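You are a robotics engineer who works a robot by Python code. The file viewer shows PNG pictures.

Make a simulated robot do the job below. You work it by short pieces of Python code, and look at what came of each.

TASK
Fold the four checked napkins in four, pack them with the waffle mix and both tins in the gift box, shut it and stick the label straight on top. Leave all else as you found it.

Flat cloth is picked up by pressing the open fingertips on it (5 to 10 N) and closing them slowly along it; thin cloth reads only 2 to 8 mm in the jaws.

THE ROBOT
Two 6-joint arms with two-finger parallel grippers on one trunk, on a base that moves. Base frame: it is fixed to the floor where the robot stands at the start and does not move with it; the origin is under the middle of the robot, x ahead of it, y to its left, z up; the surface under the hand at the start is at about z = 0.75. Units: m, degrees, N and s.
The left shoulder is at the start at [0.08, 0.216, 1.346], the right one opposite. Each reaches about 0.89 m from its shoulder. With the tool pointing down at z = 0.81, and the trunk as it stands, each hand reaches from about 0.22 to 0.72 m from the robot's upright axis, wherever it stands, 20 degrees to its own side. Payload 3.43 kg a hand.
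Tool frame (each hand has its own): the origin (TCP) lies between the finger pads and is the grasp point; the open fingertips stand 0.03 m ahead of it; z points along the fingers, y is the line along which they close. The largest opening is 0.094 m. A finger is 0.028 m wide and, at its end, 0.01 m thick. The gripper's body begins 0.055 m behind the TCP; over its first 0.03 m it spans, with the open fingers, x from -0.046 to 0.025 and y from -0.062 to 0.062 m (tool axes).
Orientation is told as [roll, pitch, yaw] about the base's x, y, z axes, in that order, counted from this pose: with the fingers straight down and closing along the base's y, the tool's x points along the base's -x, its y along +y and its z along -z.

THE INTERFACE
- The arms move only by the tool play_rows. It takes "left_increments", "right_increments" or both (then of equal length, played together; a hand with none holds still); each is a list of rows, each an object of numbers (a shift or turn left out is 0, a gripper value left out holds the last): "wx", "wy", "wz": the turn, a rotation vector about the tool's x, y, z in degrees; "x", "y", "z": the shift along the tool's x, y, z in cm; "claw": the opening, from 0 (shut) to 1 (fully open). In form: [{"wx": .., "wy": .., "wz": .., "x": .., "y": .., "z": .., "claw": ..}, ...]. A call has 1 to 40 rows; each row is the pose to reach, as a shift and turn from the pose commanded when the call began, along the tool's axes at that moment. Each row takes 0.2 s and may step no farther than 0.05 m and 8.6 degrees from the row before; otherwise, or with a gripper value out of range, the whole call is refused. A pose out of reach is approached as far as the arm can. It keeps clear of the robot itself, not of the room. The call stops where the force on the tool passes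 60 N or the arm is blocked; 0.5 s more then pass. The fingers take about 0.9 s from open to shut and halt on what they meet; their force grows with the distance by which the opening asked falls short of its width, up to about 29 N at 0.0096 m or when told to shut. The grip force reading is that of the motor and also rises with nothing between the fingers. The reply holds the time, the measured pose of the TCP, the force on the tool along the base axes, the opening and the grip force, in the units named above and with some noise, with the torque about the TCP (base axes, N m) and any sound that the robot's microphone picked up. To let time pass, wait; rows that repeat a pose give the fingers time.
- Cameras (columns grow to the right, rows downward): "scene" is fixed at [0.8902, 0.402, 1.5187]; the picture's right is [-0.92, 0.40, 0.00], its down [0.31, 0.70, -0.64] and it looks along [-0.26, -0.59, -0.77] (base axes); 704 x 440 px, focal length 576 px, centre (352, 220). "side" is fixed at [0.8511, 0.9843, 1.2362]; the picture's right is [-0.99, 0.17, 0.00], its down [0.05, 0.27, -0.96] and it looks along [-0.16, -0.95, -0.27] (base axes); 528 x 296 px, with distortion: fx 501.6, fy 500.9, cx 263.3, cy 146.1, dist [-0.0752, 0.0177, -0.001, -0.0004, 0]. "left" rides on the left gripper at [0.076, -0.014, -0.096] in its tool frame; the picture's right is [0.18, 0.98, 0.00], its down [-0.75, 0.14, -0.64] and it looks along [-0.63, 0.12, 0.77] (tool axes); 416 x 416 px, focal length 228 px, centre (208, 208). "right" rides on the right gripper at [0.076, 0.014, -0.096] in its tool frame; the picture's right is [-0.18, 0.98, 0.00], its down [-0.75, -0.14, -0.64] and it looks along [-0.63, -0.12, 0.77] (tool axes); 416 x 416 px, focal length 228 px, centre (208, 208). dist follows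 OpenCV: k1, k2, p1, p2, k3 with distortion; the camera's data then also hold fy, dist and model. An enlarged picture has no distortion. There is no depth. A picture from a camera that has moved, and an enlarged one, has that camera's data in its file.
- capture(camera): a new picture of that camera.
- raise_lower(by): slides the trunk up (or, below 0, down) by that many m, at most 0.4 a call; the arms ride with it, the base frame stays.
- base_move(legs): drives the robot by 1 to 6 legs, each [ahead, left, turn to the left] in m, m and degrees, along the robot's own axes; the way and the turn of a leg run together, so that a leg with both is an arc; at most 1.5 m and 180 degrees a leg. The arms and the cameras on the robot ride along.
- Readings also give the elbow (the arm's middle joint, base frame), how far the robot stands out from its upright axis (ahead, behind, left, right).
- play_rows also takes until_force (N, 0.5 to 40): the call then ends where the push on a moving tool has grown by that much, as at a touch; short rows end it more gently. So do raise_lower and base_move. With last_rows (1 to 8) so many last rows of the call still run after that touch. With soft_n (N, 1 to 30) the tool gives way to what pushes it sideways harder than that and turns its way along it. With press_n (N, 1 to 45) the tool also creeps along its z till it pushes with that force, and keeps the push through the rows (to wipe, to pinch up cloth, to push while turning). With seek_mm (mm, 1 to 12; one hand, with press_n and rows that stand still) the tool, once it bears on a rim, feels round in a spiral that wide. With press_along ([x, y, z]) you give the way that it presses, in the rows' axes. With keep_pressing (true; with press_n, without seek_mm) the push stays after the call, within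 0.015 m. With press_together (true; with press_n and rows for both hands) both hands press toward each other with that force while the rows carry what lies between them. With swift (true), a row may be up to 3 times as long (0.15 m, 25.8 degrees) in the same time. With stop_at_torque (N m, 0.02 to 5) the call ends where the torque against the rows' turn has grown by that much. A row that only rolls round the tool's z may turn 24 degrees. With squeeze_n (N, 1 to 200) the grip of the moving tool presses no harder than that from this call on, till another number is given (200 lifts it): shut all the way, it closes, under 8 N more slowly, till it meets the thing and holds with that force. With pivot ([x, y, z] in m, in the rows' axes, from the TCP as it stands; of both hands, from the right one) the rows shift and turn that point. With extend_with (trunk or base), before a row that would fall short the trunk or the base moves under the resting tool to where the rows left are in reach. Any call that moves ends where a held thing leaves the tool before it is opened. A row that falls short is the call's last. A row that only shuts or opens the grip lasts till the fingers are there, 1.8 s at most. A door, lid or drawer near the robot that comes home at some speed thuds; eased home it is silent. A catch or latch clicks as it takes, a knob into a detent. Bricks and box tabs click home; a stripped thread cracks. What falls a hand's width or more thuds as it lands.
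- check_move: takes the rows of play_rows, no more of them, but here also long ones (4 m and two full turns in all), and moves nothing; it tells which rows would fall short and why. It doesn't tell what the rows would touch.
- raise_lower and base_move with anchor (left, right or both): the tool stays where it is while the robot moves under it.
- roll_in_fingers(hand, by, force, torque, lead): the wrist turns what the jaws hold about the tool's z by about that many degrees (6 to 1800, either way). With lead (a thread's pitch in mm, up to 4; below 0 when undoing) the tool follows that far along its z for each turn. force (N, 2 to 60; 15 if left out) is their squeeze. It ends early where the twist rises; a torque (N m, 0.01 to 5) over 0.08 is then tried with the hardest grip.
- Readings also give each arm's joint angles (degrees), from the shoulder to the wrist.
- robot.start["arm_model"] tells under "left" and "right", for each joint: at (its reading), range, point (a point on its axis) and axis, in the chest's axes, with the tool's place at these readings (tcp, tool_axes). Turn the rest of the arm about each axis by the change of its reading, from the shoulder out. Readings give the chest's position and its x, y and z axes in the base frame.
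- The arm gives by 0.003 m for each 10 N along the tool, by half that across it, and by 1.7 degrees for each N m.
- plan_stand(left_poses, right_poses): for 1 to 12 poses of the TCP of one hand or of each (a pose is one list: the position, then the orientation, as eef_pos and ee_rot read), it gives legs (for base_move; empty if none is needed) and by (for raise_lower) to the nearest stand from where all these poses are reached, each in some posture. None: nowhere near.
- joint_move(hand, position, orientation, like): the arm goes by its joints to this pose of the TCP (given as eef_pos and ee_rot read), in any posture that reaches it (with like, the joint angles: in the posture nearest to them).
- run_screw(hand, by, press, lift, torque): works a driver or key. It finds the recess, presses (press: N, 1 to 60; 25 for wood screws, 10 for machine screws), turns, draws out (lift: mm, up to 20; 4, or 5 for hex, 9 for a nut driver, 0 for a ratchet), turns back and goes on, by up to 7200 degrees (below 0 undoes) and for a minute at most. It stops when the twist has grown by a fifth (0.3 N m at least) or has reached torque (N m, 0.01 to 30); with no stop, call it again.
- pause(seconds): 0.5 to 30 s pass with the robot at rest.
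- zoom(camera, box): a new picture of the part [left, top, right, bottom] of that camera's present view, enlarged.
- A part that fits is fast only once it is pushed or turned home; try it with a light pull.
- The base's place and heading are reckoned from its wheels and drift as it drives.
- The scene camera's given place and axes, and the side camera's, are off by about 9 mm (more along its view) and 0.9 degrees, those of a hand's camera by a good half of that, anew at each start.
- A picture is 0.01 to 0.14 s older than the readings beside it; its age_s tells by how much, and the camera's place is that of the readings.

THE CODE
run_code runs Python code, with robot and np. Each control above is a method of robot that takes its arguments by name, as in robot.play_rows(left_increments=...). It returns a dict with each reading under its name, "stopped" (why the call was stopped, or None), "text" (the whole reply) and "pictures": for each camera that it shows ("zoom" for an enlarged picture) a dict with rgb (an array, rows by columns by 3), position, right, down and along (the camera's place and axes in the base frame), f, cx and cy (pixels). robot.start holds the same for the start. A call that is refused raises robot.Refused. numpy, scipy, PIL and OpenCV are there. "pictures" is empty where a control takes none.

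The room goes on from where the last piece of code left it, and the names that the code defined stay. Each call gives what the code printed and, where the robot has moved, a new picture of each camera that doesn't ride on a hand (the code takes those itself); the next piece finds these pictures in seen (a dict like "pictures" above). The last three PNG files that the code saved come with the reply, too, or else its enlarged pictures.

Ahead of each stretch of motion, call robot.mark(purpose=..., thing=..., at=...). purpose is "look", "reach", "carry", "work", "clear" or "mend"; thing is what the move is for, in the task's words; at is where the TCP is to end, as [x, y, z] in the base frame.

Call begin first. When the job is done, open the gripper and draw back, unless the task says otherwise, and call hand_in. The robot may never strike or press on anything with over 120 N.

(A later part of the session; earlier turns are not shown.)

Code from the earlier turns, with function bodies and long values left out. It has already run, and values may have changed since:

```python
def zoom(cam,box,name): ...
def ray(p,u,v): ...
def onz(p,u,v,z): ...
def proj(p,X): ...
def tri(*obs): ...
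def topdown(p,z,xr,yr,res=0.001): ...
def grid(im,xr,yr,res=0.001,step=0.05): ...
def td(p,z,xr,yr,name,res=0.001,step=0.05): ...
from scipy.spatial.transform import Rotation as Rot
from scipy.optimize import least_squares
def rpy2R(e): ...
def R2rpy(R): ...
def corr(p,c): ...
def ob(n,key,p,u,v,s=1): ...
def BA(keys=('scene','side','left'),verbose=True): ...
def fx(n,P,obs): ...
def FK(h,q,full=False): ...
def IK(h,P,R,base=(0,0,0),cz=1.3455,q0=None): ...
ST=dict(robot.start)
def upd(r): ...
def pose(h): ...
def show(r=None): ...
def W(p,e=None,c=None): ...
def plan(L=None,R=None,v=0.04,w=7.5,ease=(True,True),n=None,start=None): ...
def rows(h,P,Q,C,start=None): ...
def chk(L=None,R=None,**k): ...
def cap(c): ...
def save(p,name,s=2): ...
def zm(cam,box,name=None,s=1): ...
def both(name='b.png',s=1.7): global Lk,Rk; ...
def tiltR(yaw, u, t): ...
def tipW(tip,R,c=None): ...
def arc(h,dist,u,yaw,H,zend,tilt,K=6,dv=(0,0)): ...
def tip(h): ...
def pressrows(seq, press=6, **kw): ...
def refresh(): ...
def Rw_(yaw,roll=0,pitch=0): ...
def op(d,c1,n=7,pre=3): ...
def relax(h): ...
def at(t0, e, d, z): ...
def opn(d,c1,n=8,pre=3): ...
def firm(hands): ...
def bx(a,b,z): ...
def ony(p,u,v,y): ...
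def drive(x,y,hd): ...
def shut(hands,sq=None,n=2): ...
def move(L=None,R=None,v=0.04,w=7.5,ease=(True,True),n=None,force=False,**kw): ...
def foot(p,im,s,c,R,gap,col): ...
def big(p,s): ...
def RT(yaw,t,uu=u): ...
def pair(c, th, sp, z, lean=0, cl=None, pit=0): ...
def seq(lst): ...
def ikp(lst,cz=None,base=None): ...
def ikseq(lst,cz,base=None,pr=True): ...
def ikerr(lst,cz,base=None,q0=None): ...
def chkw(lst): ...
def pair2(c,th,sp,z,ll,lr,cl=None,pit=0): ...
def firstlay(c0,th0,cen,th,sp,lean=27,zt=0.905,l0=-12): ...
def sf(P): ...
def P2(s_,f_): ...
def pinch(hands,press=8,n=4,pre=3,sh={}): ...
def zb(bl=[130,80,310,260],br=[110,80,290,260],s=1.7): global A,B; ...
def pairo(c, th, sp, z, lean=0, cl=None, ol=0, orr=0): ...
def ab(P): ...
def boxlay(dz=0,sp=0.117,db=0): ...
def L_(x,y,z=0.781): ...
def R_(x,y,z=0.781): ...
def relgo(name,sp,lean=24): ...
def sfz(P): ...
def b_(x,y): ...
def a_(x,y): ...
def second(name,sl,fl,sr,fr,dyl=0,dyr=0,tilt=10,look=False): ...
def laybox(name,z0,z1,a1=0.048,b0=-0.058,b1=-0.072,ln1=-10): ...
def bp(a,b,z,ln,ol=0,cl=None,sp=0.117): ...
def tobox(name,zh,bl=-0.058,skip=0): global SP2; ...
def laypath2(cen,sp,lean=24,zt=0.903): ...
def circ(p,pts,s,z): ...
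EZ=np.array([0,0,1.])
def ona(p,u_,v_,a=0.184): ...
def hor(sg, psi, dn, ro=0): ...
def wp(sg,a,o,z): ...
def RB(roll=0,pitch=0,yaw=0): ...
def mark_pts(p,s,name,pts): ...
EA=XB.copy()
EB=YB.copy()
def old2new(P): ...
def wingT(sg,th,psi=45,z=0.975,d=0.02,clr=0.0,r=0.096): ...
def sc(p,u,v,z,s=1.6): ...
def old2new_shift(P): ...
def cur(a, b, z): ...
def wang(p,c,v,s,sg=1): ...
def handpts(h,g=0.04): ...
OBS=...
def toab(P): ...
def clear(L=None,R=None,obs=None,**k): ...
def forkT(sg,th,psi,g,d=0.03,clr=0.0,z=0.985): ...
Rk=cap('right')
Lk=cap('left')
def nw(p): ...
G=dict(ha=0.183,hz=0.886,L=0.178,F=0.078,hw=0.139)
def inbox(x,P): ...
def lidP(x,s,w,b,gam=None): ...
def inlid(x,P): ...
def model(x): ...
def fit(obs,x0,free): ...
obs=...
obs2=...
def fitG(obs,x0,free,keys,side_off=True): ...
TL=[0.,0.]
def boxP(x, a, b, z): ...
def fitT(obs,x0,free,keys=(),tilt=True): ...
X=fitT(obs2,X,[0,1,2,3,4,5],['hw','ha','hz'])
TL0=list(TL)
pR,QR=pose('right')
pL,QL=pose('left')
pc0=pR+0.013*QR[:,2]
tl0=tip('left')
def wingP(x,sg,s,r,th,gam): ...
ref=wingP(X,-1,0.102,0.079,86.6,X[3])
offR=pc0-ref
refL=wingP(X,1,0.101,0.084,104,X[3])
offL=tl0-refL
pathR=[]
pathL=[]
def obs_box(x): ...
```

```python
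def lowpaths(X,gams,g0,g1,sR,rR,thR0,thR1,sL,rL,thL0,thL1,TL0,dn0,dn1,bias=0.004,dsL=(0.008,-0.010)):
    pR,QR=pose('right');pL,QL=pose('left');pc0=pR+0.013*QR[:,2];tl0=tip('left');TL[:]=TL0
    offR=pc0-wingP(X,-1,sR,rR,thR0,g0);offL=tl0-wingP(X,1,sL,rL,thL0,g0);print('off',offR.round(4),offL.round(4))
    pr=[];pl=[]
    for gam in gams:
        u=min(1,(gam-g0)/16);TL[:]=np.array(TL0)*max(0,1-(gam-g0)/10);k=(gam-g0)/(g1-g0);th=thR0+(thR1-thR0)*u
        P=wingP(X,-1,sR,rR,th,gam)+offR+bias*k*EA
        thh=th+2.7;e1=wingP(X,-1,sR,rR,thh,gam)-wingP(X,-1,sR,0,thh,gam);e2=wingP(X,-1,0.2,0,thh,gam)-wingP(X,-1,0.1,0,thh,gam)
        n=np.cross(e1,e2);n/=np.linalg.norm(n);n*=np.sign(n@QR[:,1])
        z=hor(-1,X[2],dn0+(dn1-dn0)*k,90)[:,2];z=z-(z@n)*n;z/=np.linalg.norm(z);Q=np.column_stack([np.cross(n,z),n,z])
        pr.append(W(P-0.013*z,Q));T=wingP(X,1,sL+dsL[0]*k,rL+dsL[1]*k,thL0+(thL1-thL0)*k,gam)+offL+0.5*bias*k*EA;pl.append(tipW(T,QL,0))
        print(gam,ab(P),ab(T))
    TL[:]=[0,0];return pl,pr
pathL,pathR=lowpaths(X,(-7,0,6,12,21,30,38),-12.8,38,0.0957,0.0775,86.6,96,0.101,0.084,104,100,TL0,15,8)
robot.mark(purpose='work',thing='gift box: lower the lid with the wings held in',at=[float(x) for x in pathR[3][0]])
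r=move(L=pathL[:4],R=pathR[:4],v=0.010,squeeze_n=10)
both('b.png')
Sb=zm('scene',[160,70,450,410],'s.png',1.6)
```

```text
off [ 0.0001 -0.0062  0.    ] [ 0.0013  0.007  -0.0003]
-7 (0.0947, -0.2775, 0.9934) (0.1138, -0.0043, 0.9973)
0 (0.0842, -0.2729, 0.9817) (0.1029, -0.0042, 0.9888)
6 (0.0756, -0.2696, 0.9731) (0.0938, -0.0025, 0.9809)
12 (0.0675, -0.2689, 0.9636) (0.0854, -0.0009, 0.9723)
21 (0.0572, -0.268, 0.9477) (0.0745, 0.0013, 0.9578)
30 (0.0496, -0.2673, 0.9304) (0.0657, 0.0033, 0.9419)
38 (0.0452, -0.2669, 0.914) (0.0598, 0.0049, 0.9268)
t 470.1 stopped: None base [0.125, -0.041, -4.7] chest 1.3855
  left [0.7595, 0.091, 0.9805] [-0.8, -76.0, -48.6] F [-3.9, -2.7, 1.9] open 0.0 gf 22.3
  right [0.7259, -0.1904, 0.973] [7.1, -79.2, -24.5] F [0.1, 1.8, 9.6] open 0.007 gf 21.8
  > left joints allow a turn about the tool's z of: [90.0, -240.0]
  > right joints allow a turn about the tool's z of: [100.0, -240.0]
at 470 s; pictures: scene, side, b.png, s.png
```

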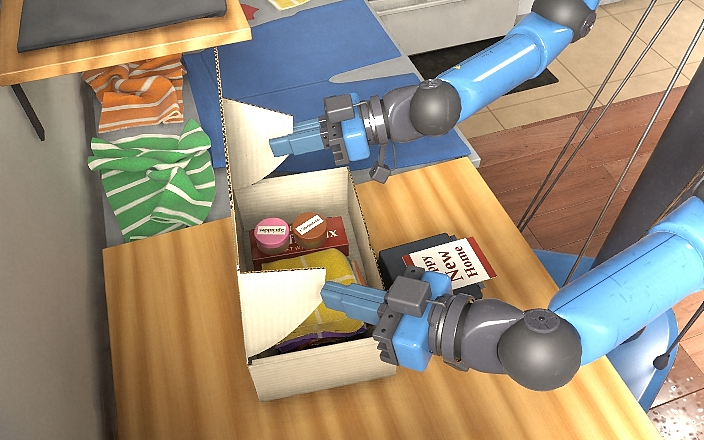

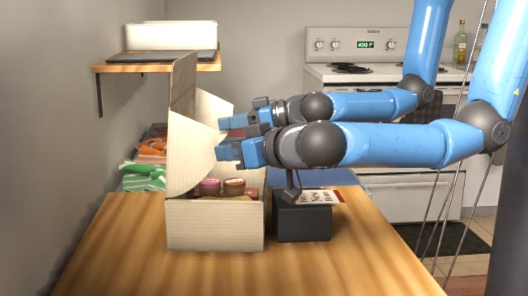

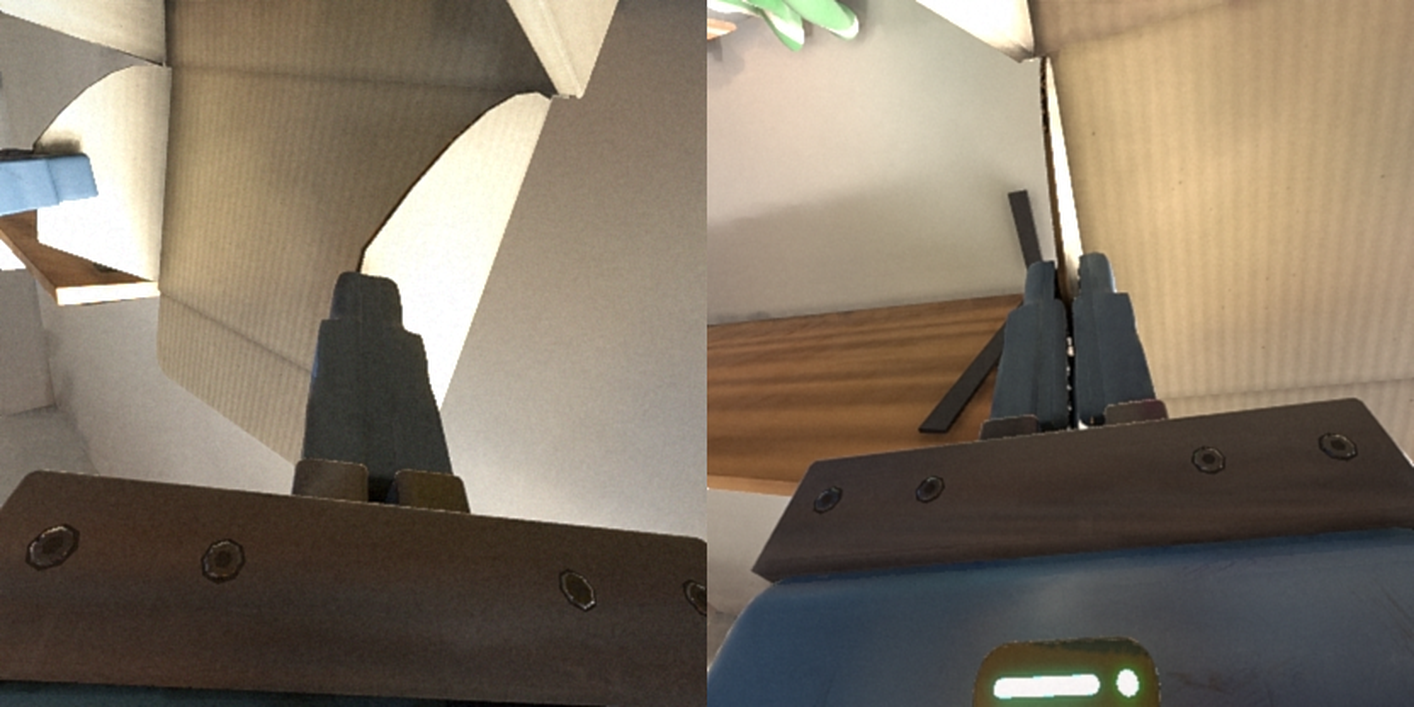

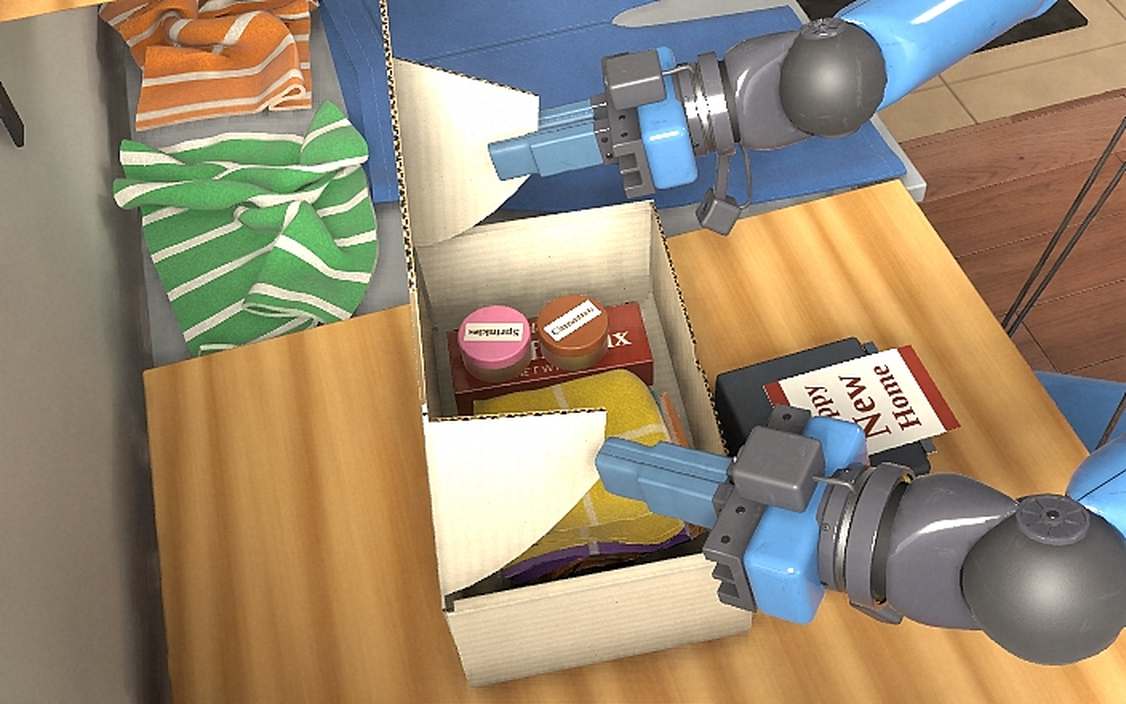

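```python
S1=zm('scene',[180,60,400,220],'s.png',1.6)
S2=zm('scene',[190,250,430,410],'s2.png',1.6)
D1=zm('side',[140,35,320,260],'d.png',2.0)
print(ST['right_torque'] if 'right_torque' in ST else [k for k in ST])
```

```text
['stopped', 'text', 'clock', 'left_eef_pos', 'left_ee_rot', 'left_force', 'left_ft_torque', 'left_opening', 'left_gripper_force', 'left_joint angles', 'left_elbow', 'right_eef_pos', 'right_ee_rot', 'right_force', 'right_ft_torque', 'right_opening', 'right_gripper_force', 'right_joint angles', 'right_elbow', 'trunk travel left (down, up)', 'robot x, y, heading', 'stands out', 'chest position', 'chest axes', 'pictures', 'arm_model', "left joints allow a turn about the tool's z of", "right joints allow a turn about the tool's z of", 'left_mean force', 'right_mean force', 'taken', 'right hand out of reach, approached as far as the arm can', 'stopped in row 3 (left hand)']
at 470 s; pictures: s.png, s2.png, d.png
```

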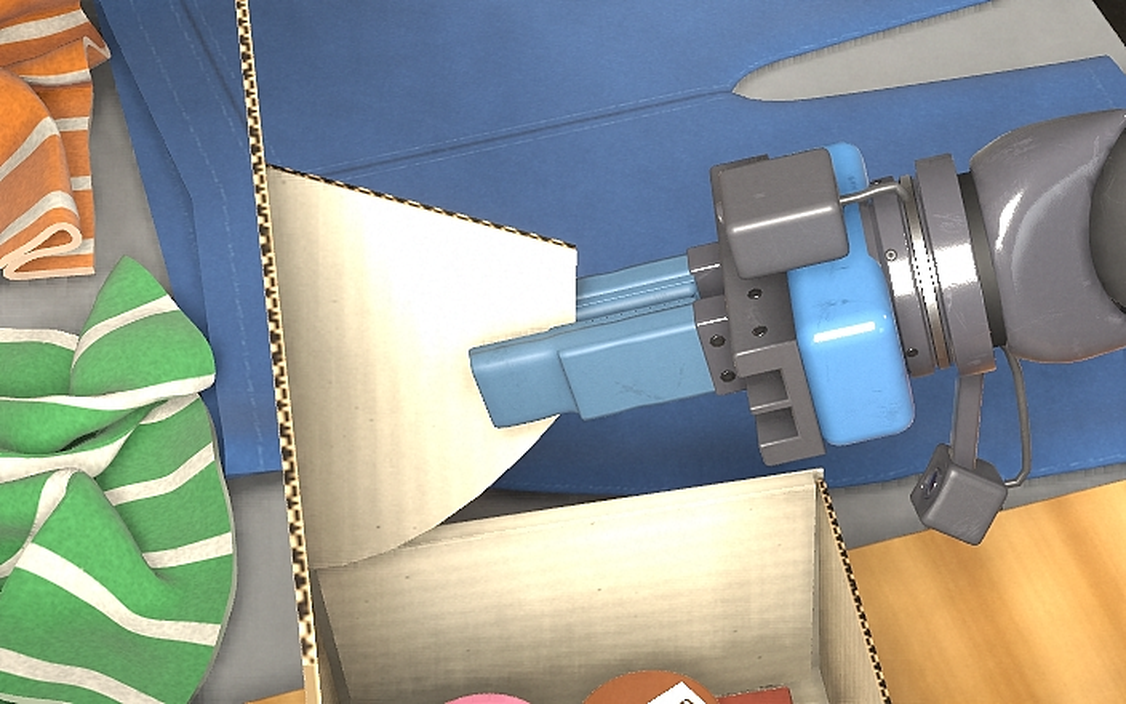

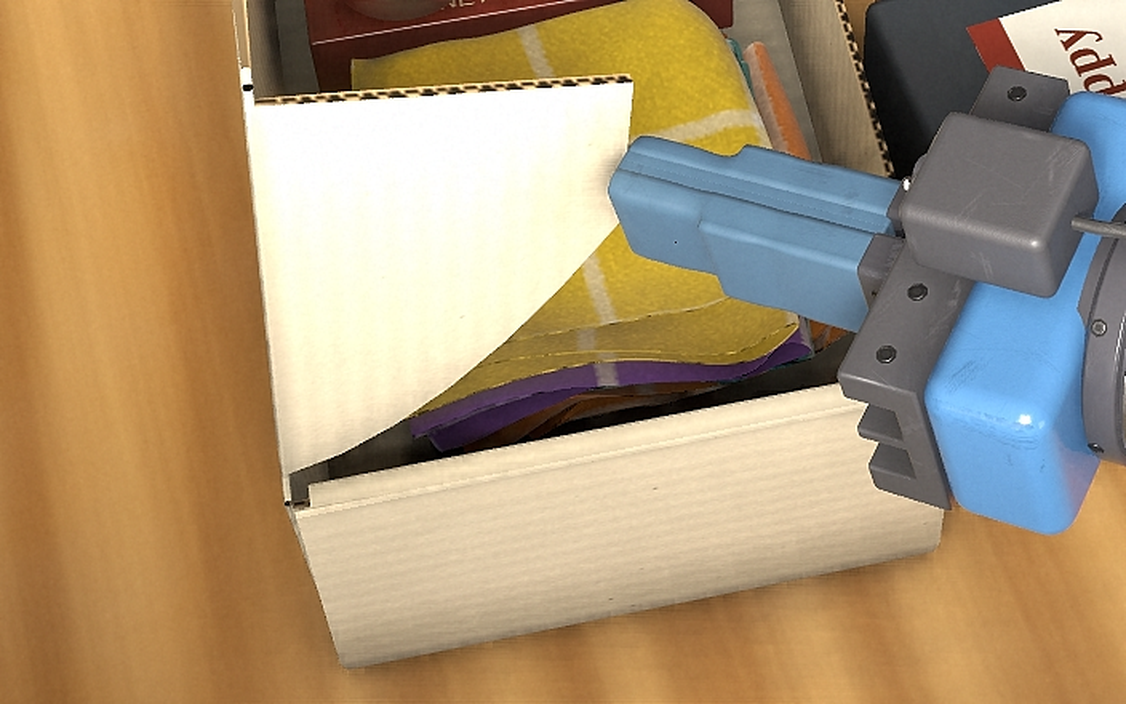

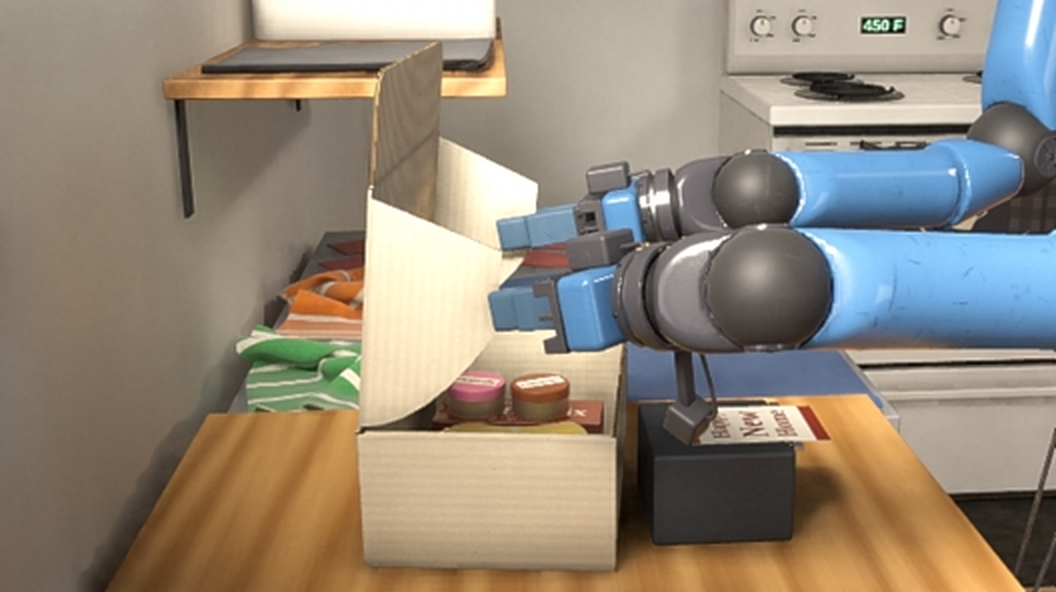

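```python
TW=[0.]
def lidP(x,s,w,b,gam=None):
    g=np.radians((x[3]+TW[0]*np.clip((b+0.151)/0.14,-1,1)) if gam is None else gam);return boxP(x,G['ha']-s*np.sin(g)-w*np.cos(g),b,G['hz']+s*np.cos(g)-w*np.sin(g))
def fitT(obs,x0,free,keys=(),tilt=True,twist=True):
    x=np.array(x0,float);nk=len(keys)
    def f(v):
        x[free]=v[:len(free)]
        for k,val in zip(keys,v[len(free):]): G[k]=val
        TL[:]=v[-4:-2] if tilt else [0,0];TW[0]=v[-5] if twist else 0
        M=model(x);out=[]
        for p,s,n,u,w in obs:
            e=(proj(p,M[n])-np.array([u,w])/s)/p['f']*np.linalg.norm(M[n]-p['position'])*1000
            if np.array(p['position'])[1]>0.9: e=e-v[-2:]
            out.append(e)
        return np.concatenate(out+[v[-5:-4]*0.05,v[-4:-2]*100,(v[-2:]-[-1.2,2])*1.0])
    v0=np.concatenate([x[free],[G[k] for k in keys],[0,0,0,0,0]])
    r=least_squares(f,v0,x_scale=np.concatenate([np.array([.01,.01,3,5,5,5,5])[free],[.01]*nk,[3,.01,.01,3,3]]));res=f(r.x)[:-5].reshape(-1,2)
    print('fit',x.round(4).tolist(),{k:round(float(G[k]),4) for k in keys},'lift R,back',np.round(TL,4),'twist %.1f'%TW[0],'side off',r.x[-2:].round(1));print({o[2]+str(i):tuple(e.round(1).tolist()) for i,(o,e) in enumerate(zip(obs,res))});return x.copy()
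a1,a2,d1=nw(S1),nw(S2),nw(D1)
obs=[(a1,1.6,n,u,v) for n,u,v in[('FRrim',821,469),('Rc1',268,166),('Rv1',576,247)]]+[(a2,1.6,n,u,v) for n,u,v in[('BLfoot',341,667),('BLrim',293,513),('FLfoot',940,545),('Lc0',287,473),('Lc1',252,102),('Lv1',632,78),('Lv0',622,222),('Lk',246,78)]]+[(d1,2,n,u,v) for n,u,v in[('BLfoot',365,564),('FLfoot',616,569),('FLrim',617,437),('BLrim',359,434),('Lc1',372,198),('Lk',372,188),('Rv1',537,185),('Rc1',440,138)]]
obs+=[(Lk,1.7,n,u,v) for n,u,v in[('Lv0',364,250),('Lc0',552,98),('Rc0',170,67),('Rc1',158,281),('Rv1',39,243),('Rk',159,293)]]+[(Rk,1.7,'Rc0',1046-707,58)]
X=fitT(obs,[0,0.02,-7,10,100,95,0],[0,1,2,3,4,5])
for h in('left','right'): print(h,inbox(X,tip(h)).round(4),inlid(X,tip(h)).round(4),ST[h+'_ft_torque'])
print({k:inbox(X,v).round(4) for k,v in model(X).items() if k in('Lv0','Lv1','Rv0','Rv1')})
```

```text
fit [-0.0163, 0.0234, -7.7734, 5.4194, 100.6855, 96.8161, 0.0] {} lift R,back [ 0.0002 -0.0024] twist 0.4 side off [-1.6  2.1]
{'FRrim0': (2.0, 1.3), 'Rc11': (-3.6, 1.0), 'Rv12': (3.1, 4.3), 'BLfoot3': (0.7, -0.8), 'BLrim4': (-0.7, -1.6), 'FLfoot5': (-1.2, 0.4), 'Lc06': (-0.4, -4.0), 'Lc17': (-0.9, -0.2), 'Lv18': (2.3, 0.3), 'Lv09': (1.9, -1.7), 'Lk10': (-0.0, 1.0), 'BLfoot11': (2.0, 2.7), 'FLfoot12': (0.9, 0.4), 'FLrim13': (-1.3, -0.9), 'BLrim14': (-0.6, 0.7), 'Lc115': (-1.3, -0.1), 'Lk16': (-1.0, -0.0), 'Rv117': (2.9, -1.1), 'Rc118': (-1.9, -1.7), 'Lv019': (0.2, -1.9), 'Lc020': (-1.3, 1.7), 'Rc021': (-0.5, 2.7), 'Rc122': (2.1, -0.8), 'Rv123': (-2.2, -1.2), 'Rk24': (0.7, -5.6), 'Rc025': (4.2, 2.9)}
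left [ 0.0844 -0.0241  0.9732] [ 0.0964  0.0919 -0.0241] [0.03, -0.33, 0.88]
right [ 0.1178 -0.2912  0.9674] [ 0.0874  0.0593 -0.2912] [-0.03, 0.58, -0.1]
{'Lv1': array([ 0.0804, -0.0287,  1.0124]), 'Lv0': array([ 0.0856, -0.0287,  0.9526]), 'Rv1': array([ 0.0809, -0.2795,  1.0137]), 'Rv0': array([ 0.0855, -0.2795,  0.9539])}
at 470 s; pictures: none, as the robot has not moved
```

```python
TL[:]=[0,0];TW[0]=0
pR,QR=pose('right');pL,QL=pose('left');pc0=pR+0.013*QR[:,2];tl0=tip('left')
print(inlid(X,pc0).round(4))
sR,rR=0.092,0.0765;offR=pc0-wingP(X,-1,sR,rR,96.8,X[3]);print(offR.round(4))
ea=boxP(X,1,0,0)-boxP(X,0,0,0);eb=boxP(X,0,1,0)-boxP(X,0,0,0)
def nrm(gam,th):
    e1=wingP(X,-1,sR,rR,th,gam)-wingP(X,-1,sR,0,th,gam);e2=wingP(X,-1,0.2,0,th,gam)-wingP(X,-1,0.1,0,th,gam);n=np.cross(e1,e2);n/=np.linalg.norm(n);return n*np.sign(n@QR[:,1])
print('hand vs wing',np.degrees(np.arccos(nrm(X[3],96.8)@QR[:,1])))
pathR=[W(None),W(None)];pathL=[tipW(tl0+0.008*ea+0.006*eb+0.003*EZ,QL,0),tipW(wingP(X,1,0.108,0.070,99,X[3])+0.010*eb,QL,0)]
for gam in (12,21,30,39):
    k=(gam-X[3])/(39-X[3]);P=wingP(X,-1,sR,rR,96.8,gam)+offR+0.006*k*k*ea
    n=nrm(gam,96.8);n0=nrm(X[3],96.8);Rn=Rot.from_rotvec(np.cross(n0,n)).as_matrix();Q=Rn@QR
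    dn=np.degrees(np.arcsin(-Q[2,2]));Q=Q@Rot.from_euler('y',-(dn-(10.7-7*k)),degrees=True).as_matrix()
    pathR.append(W(P-0.013*Q[:,2],Q))
    pathL.append(tipW(wingP(X,1,0.108+0.004*k,0.070,99,X[3]+(gam-X[3])*0.92)+0.010*eb,QL,0))
    print(gam,inbox(X,P).round(4),round(np.degrees(np.arcsin(-Q[2,2])),1),inbox(X,pathL[-1][0]+0.03*QL[:,2]).round(4))
print(inbox(X,tl0).round(4),[inbox(X,w[0]+0.03*QL[:,2]).round(4) for w in pathL[:2]])
clear(L=pathL,R=pathR,v=0.010,obs=obs_box(X));chk(L=pathL,R=pathR,v=0.010)
```

```text
[ 0.0921  0.0755 -0.2898]
[-0.0013 -0.0077  0.0002]
hand vs wing 1.7121157857246523
12 [ 0.0922 -0.2898  0.9604] 9.3 [ 0.0956 -0.012   0.9789]
21 [ 0.0828 -0.2898  0.9448] 7.5 [ 0.0828 -0.012   0.966 ]
30 [ 0.0769 -0.2898  0.9279] 5.6 [ 0.0718 -0.012   0.9514]
39 [ 0.0745 -0.2898  0.9099] 3.7 [ 0.063  -0.012   0.9353]
[ 0.0844 -0.0241  0.9732] [array([ 0.0924, -0.0181,  0.9762]), array([ 0.106, -0.012,  0.987])]
12 rows {'l:lwall': (0.037, 11), 'r:front': (0.005, 11), 'r:rwall': (0.004, 11), 'r:table': (0.032, 11), 'hands': 0.195}
12 rows: every row is in reach
at 470 s; pictures: scene, side
```

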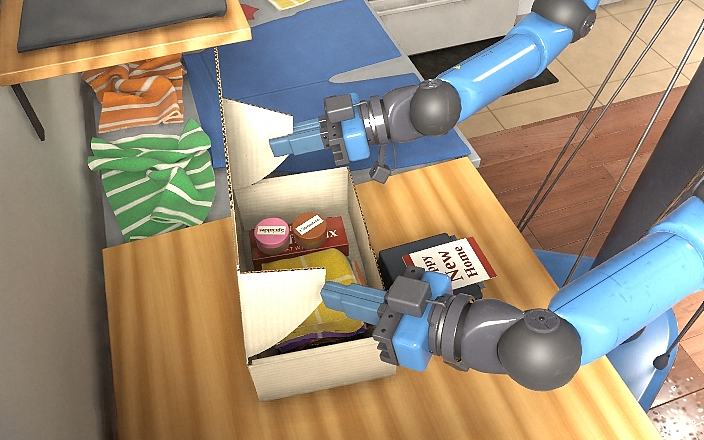

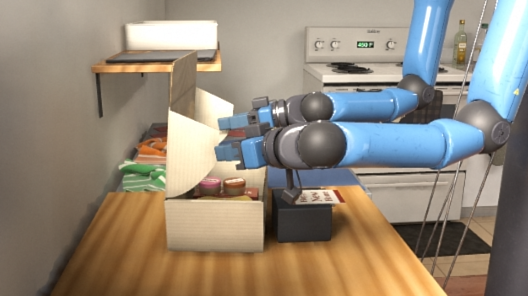

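```python
for i in range(2,6): pathR[i]=W(pathR[i][0]+eb*(0.003 if i==2 else 0.004),pathR[i][1])
robot.mark(purpose='work',thing='gift box: lower the lid with the wings held in',at=[float(x) for x in pathR[-1][0]])
r=move(L=pathL,R=pathR,v=0.010,until_force=12)
for h in('left','right'): print(h,inbox(X,tip(h)).round(4),ST[h+'_ft_torque'])
both('b.png')
Sb=zm('scene',[160,70,450,410],'s.png',1.6)
D1=zm('side',[140,35,320,260],'d.png',2.0)
```

```text
t 474.7 stopped: None base [0.1251, -0.041, -4.7] chest 1.3855
  left [0.7412, 0.1083, 0.942] [-0.7, -76.0, -48.8] F [-3.9, -2.7, 1.4] open 0.0 gf 22.7
  right [0.6992, -0.18, 0.9114] [54.6, -83.6, -71.1] F [-1.1, 0.2, 10.3] open 0.0067 gf 21.0
  > left joints allow a turn about the tool's z of: [90.0, -250.0]
  > right joints allow a turn about the tool's z of: [60.0, -280.0]
left [ 0.0628 -0.0112  0.9347] [0.14, -0.24, 0.87]
right [ 0.0899 -0.2863  0.9095] [-0.05, 0.61, -0.51]
at 475 s; pictures: scene, side, b.png, s.png, d.png
```

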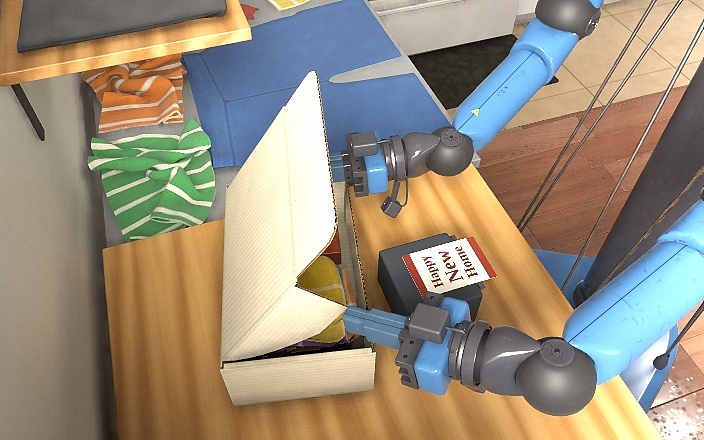

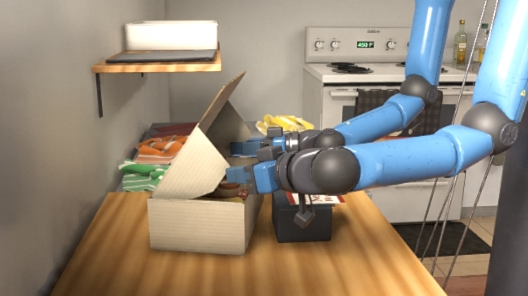

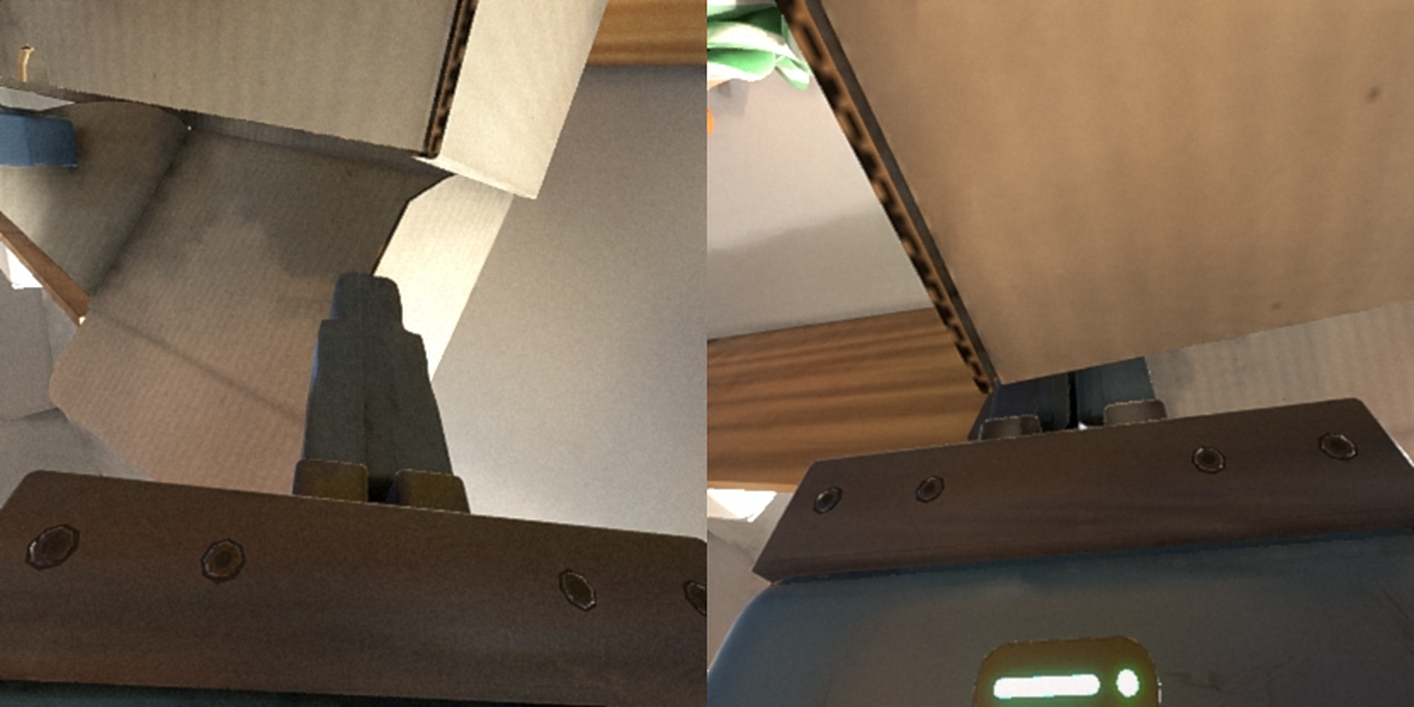

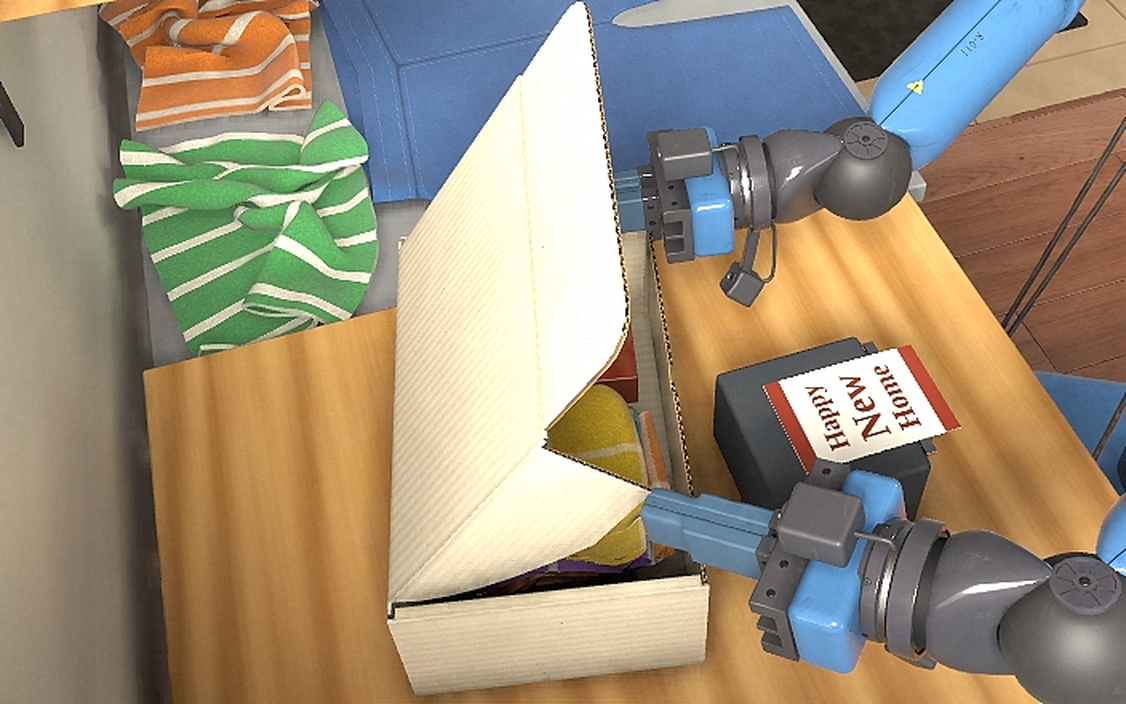

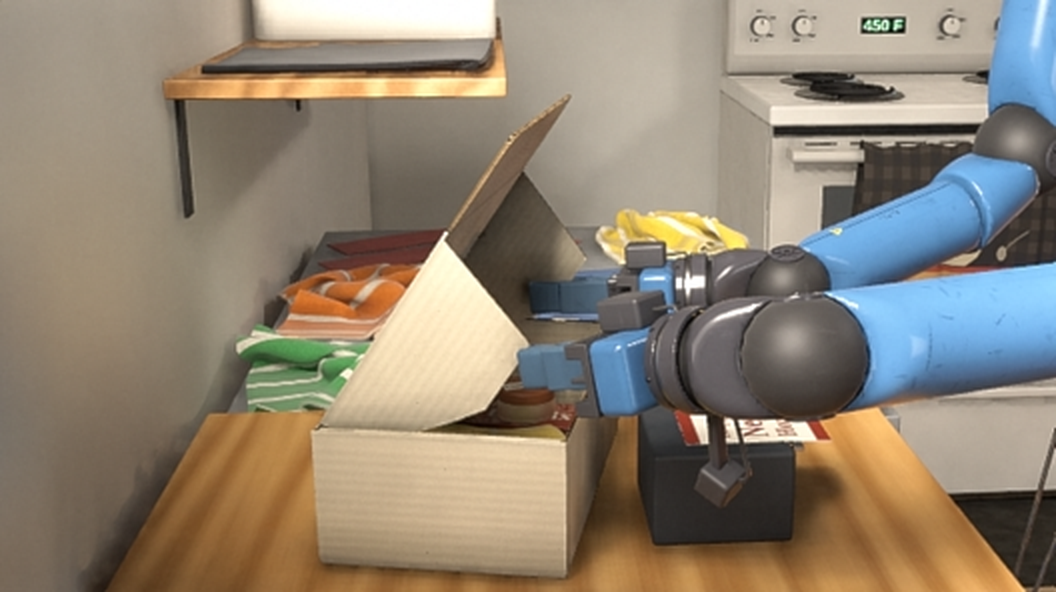

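```python
S1=zm('scene',[190,60,430,240],'s.png',1.6)
S2=zm('scene',[190,255,430,415],'s2.png',1.6)
D1=zm('side',[140,130,280,262],'d.png',2.0)
```

```text
at 475 s; pictures: s.png, s2.png, d.png
```

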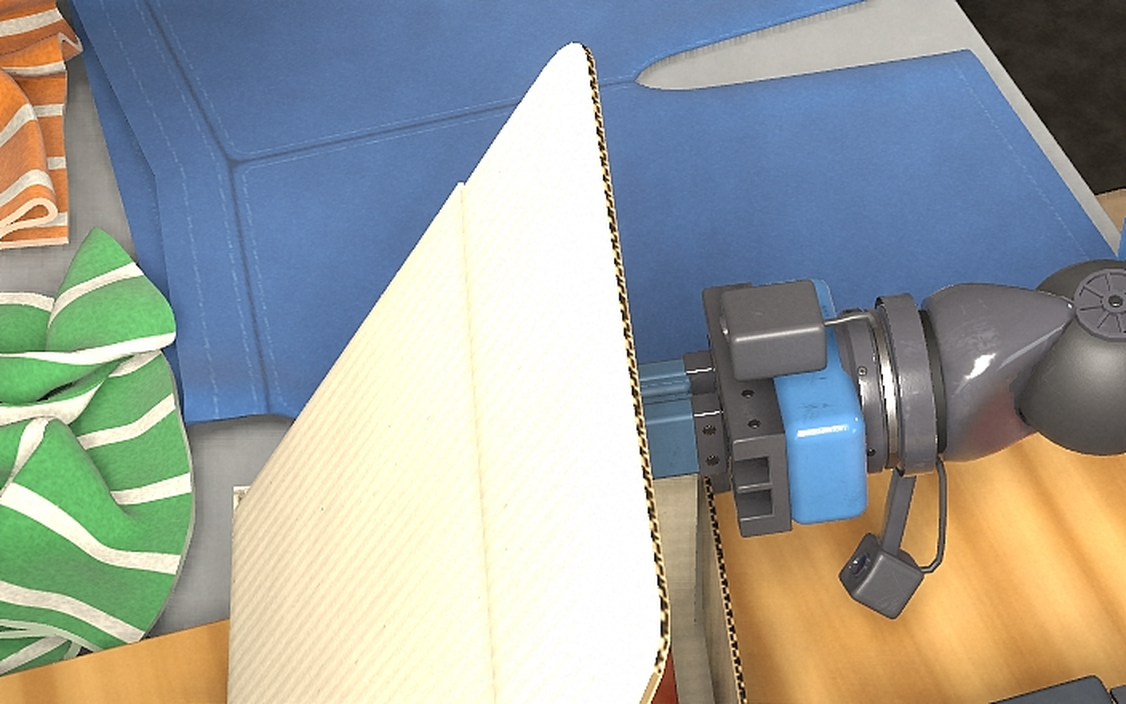

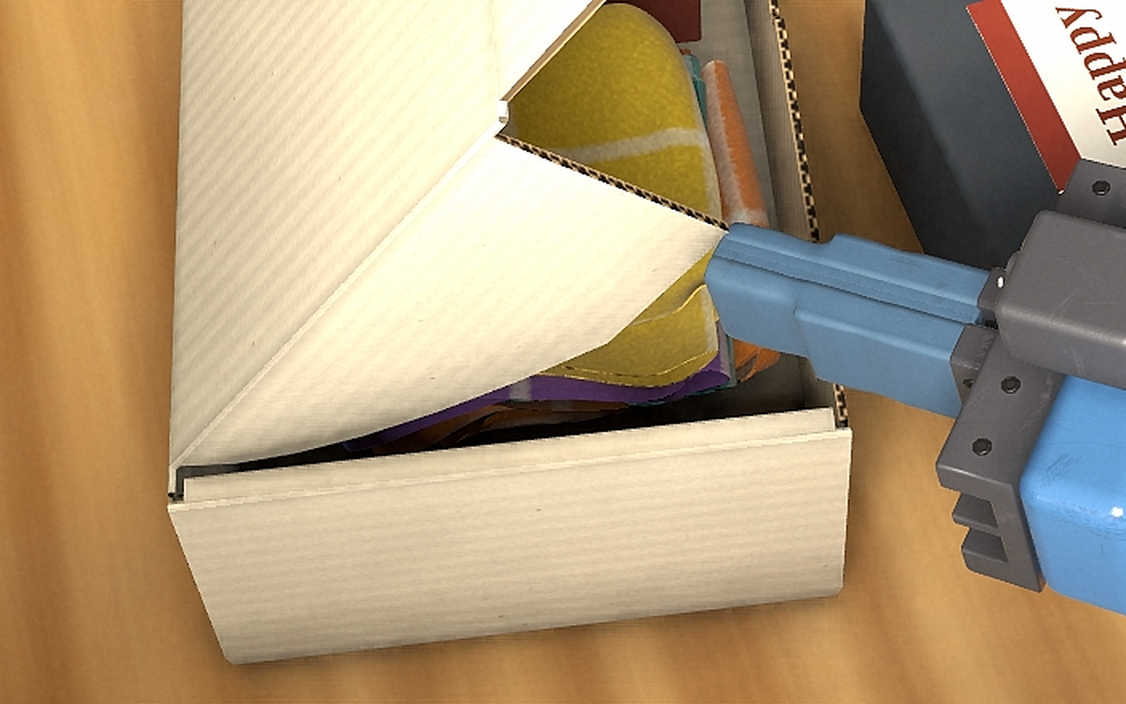

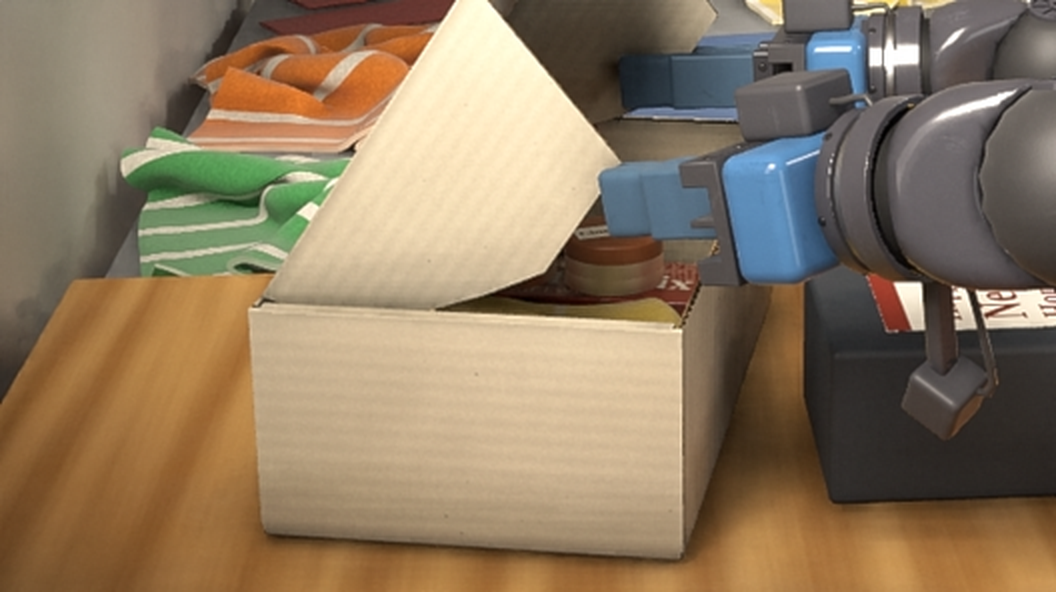

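```python
a1,a2,d1=nw(S1),nw(S2),nw(D1)
obs=[(a1,1.6,n,u,v) for n,u,v in[('BRrim',233,487),('Rk',463,183)]]+[(a2,1.6,n,u,v) for n,u,v in[('BLfoot',229,663),('BLrim',168,507),('FLfoot',841,593),('FLrim',852,431),('Lc0',176,466),('Lc1',497,136),('Lv1',726,226),('Lv0',607,343),('Lk',502,108)]]+[(d1,2,n,u,v) for n,u,v in[('BLfoot',263,533),('FLfoot',683,558),('FLrim',683,329),('BLrim',249,310),('Lv1',622,162),('Lv0',545,272),('Rv1',718,15)]]
obs+=[(Lk,1.7,n,u,v) for n,u,v in[('Lv0',408,202),('FLrim',440,157),('BLrim',538,198),('Rk',86,318)]]
X=fitT(obs,[0,0.03,-14,35,105,95,0],[0,1,2,3,4,5],twist=False)
for h in('left','right'): print(h,inbox(X,tip(h)).round(4),inlid(X,tip(h)).round(4))
M=model(X);print({k:inbox(X,v).round(4) for k,v in M.items() if k in('Lv0','Lv1','Rv0','Rv1','Lk','Lf')})
print({k:ab(v) for k,v in M.items() if 'rim' in k})
```

```text
fit [0.0068, 0.0288, -12.6165, 33.8954, 101.4472, 95.0984, 0.0] {} lift R,back [0.0026 0.003 ] twist 0.0 side off [-0.3  1. ]
{'BRrim0': (1.2, -1.2), 'Rk1': (1.4, -0.5), 'BLfoot2': (-1.1, -1.6), 'BLrim3': (0.6, -1.4), 'FLfoot4': (-1.2, 0.1), 'FLrim5': (0.5, 0.7), 'Lc06': (1.2, -3.7), 'Lc17': (-1.2, 1.0), 'Lv18': (2.2, 0.8), 'Lv09': (1.3, -2.1), 'Lk10': (1.2, 3.9), 'BLfoot11': (-0.5, -1.0), 'FLfoot12': (-0.4, 2.1), 'FLrim13': (-0.0, 1.7), 'BLrim14': (0.3, -1.9), 'Lv115': (0.8, -0.1), 'Lv016': (0.9, -1.4), 'Rv117': (-0.3, -0.3), 'Lv018': (1.2, -1.7), 'FLrim19': (2.0, -4.5), 'BLrim20': (0.5, -0.8), 'Rk21': (4.7, -4.4)}
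left [ 0.0297 -0.0245  0.9347] [ 0.127   0.1017 -0.0245]
right [ 0.0801 -0.2964  0.9095] [ 0.078   0.074  -0.2964]
{'Lk': array([ 0.0816, -0.0088,  1.0352]), 'Lv1': array([ 0.0275, -0.0286,  0.9484]), 'Lv0': array([ 0.0618, -0.029 ,  0.8992]), 'Lf': array([ 0.0371, -0.0202,  1.0994]), 'Rv1': array([ 0.0262, -0.281 ,  0.9497]), 'Rv0': array([ 0.0605, -0.2814,  0.9005])}
{'FLrim': (0.0406, 0.0466, 0.885), 'FRrim': (-0.0255, -0.2486, 0.8876), 'BLrim': (0.2211, 0.0062, 0.888), 'BRrim': (0.155, -0.289, 0.8906)}
at 475 s; pictures: none, as the robot has not moved
```

```python
XT=list(TL)
def axes(X):
    y=np.radians(X[2]);return np.cos(y)*EA+np.sin(y)*EB,-np.sin(y)*EA+np.cos(y)*EB
ea,eb=axes(X);BW=-0.155
def Qw(dn): return hor(1,-X[2],dn,0)
def uvec(ch): c=np.radians(ch);return -np.sin(c)*ea+np.cos(c)*EZ
def nvec(ch): c=np.radians(ch);return np.cos(c)*ea+np.sin(c)*EZ
K=lidP(X,0.180,0,BW);print('K',inbox(X,K).round(4))
def flapW(ch,dn,g,clr=0,r1=0.053):
    Q=Qw(dn);y=Q[:,1]
    if ch<180-dn: Pf=K+(r1+0.011)*uvec(ch)+(0.001+clr)*nvec(ch)+0.011*y
    else: Pf=K+r1*uvec(ch)+(0.002+clr)*nvec(ch)
    return tipW(Pf+g/2*y,Q,g/0.094)
def reargap(w,gam):
    P=w[0]+0.03*w[1][:,2]+w[2]*0.047*w[1][:,1];return round(float((P-K)@nvec(gam)-0.002),4),round(float(-(P-K)@uvec(gam)),4)
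fold=[flapW(34,72,0.08,0.008)]+[flapW(ch,dn,g) for ch,dn,g in((42,73,0.08),(60,76,0.078),(80,80,0.074),(100,83,0.072),(120,85,0.072),(138,86,0.068))]
for w in fold: print(inbox(X,w[0]+0.03*w[1][:,2]).round(4),reargap(w,34))
tl0=tip('left');QL=pose('left')[1]
trans=[tipW(tl0-0.025*QL[:,2]+0.008*eb,QL,0),tipW(boxP(X,-0.035,-0.03,1.03),hor(1,35,30,60),0.3),tipW(boxP(X,-0.01,-0.10,1.135),hor(1,20,55,20),0.7),tipW(boxP(X,0.075,-0.15,1.145),Qw(68),0.85),fold[0]]
print(ikerr([[w,None] for w in trans+fold],1.3855));print(chkw([[w,None] for w in trans+fold]))
def lidclear(path,X,gam,phi=0,h='left',**k):
    pl=plan(**{h[0].upper():path},**k)[h];out=[]
    for p,q,c in zip(*pl):
        P=p+handpts(h,c*0.094)@q.T;Z=np.array([inlid(X,x) for x in P]);lo=np.array([0,-0.002,-0.295]);hi=np.array([0.258,0.002,-0.008])
        out.append(round(float(np.linalg.norm(np.maximum(0,np.maximum(lo-Z,Z-hi)),axis=1).min()),3))
    print(out)
lidclear(trans,X,34);clear(L=trans,R=[W(None)]*5,obs=obs_box(X))
print([ab(sc(seen['scene'] if False else cap('scene'),u,v,0.78,1)) for u,v in((104,249),(468,157))])
```

```text
K [ 0.0805 -0.1528  1.0381]
[ 0.1007 -0.1528  1.112 ] (0.0945, -0.0389)
[ 0.0872 -0.1528  1.1013] (0.0771, -0.0369)
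[ 0.0741 -0.1528  1.0831] (0.0545, -0.0275)
[ 0.0649 -0.1528  1.0586] (0.0303, -0.0106)
[ 0.0637 -0.1528  1.0353] (0.0145, 0.0093)
[ 0.0694 -0.1528  1.0165] (0.0082, 0.0292)
[ 0.0774 -0.1528  1.0025] (0.005, 0.0449)
[[(84, -67, -83, 0.0)], [(121, -77, -74, 0.0)], [(128, -115, -76, 5.2)], [(102, -115, -86, 18.3)], [(88, -114, -85, 0.0)], [(88, -114, -85, 0.0)], [(90, -115, -85, 1.2)], [(90, -115, -85, 6.1)], [(87, -115, -85, 7.7)], [(83, -115, -85, 2.7)], [(78, -113, -85, 0.0)], [(73, -110, -85, 0.0)]]
left hand would fall short: row 3, 4, 8, 9 (row 3: joint 5 at its end (1 is at the shoulder); short by 0.006 m and 1.0 degrees; another posture of the arm reaches the last pose; with extend_with the robot looks for a place from which the rows are in reach)
[0.095, 0.102, 0.101, 0.097, 0.088, 0.073, 0.058, 0.049, 0.049, 0.053, 0.06, 0.057, 0.047, 0.032, 0.008, 0.005]
16 rows {'l:lwall': (0.039, 0), 'r:front': (0.011, 0), 'r:rwall': (0.009, 0), 'r:table': (0.033, 0), 'hands': 0.159}
[(0.3668, -0.3217, 0.78), (-0.2852, -0.3203, 0.78)]
at 475 s; pictures: scene, side
```

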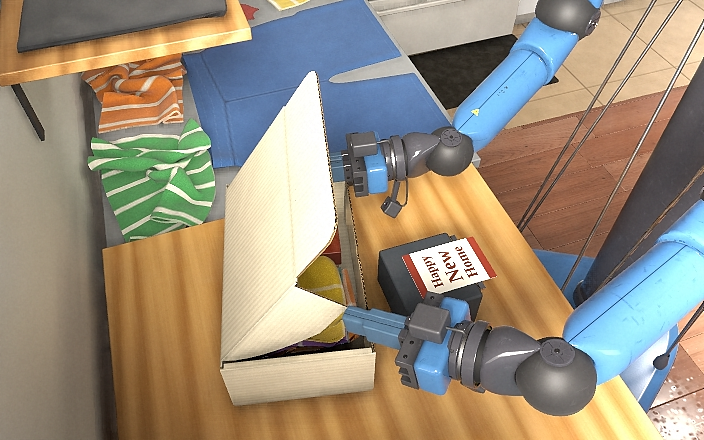

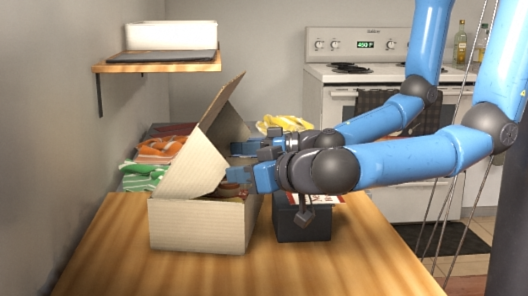

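```python
fold=[flapW(34,63,0.08,0.010)]+[flapW(ch,dn,g) for ch,dn,g in((42,66,0.08),(60,70,0.078),(80,73,0.074),(100,77,0.072),(120,81,0.072),(138,85,0.068))]
for w in fold: print(inbox(X,w[0]+0.03*w[1][:,2]).round(4),reargap(w,34))
trans=[tipW(tl0-0.025*QL[:,2]+0.008*eb,QL,0),tipW(boxP(X,-0.030,-0.035,1.03),hor(1,35,26,60),0.3),tipW(boxP(X,0.0,-0.10,1.135),hor(1,20,42,20),0.7),tipW(boxP(X,0.075,-0.15,1.148),Qw(56),0.85),fold[0]]
print(ikerr([[w,None] for w in trans+fold],1.3855));print(chkw([[w,None] for w in trans+fold]))
lidclear(trans,X,34);clear(L=trans,R=[W(None)]*5,obs=obs_box(X));chk(L=trans)
```

```text
[ 0.0993 -0.1528  1.1205] (0.0993, -0.0529)
[ 0.085  -0.1528  1.1071] (0.0797, -0.0477)
[ 0.0725 -0.1528  1.0881] (0.0572, -0.0364)
[ 0.0635 -0.1528  1.0643] (0.0339, -0.0203)
[ 0.0631 -0.1528  1.0386] (0.0174, 0.0028)
[ 0.0691 -0.1528  1.019 ] (0.0105, 0.0247)
[ 0.0774 -0.1528  1.003 ] (0.0056, 0.0438)
[[(84, -67, -83, 0.0)], [(119, -72, -76, 0.0)], [(132, -100, -76, 0.0)], [(110, -110, -86, 0.0)], [(97, -109, -86, 0.0)], [(97, -109, -86, 0.0)], [(97, -111, -85, 0.0)], [(96, -113, -85, 0.0)], [(95, -113, -85, 0.0)], [(90, -112, -85, 0.0)], [(83, -111, -85, 0.0)], [(74, -110, -85, 0.0)]]
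every row is in reach
[0.094, 0.101, 0.1, 0.095, 0.085, 0.07, 0.054, 0.045, 0.045, 0.053, 0.061, 0.058, 0.039, 0.026, 0.007, 0.007]
16 rows {'l:lwall': (0.039, 0), 'r:front': (0.011, 0), 'r:rwall': (0.009, 0), 'r:table': (0.033, 0), 'hands': 0.16}
16 rows: every row is in reach
at 475 s; pictures: scene, side
```

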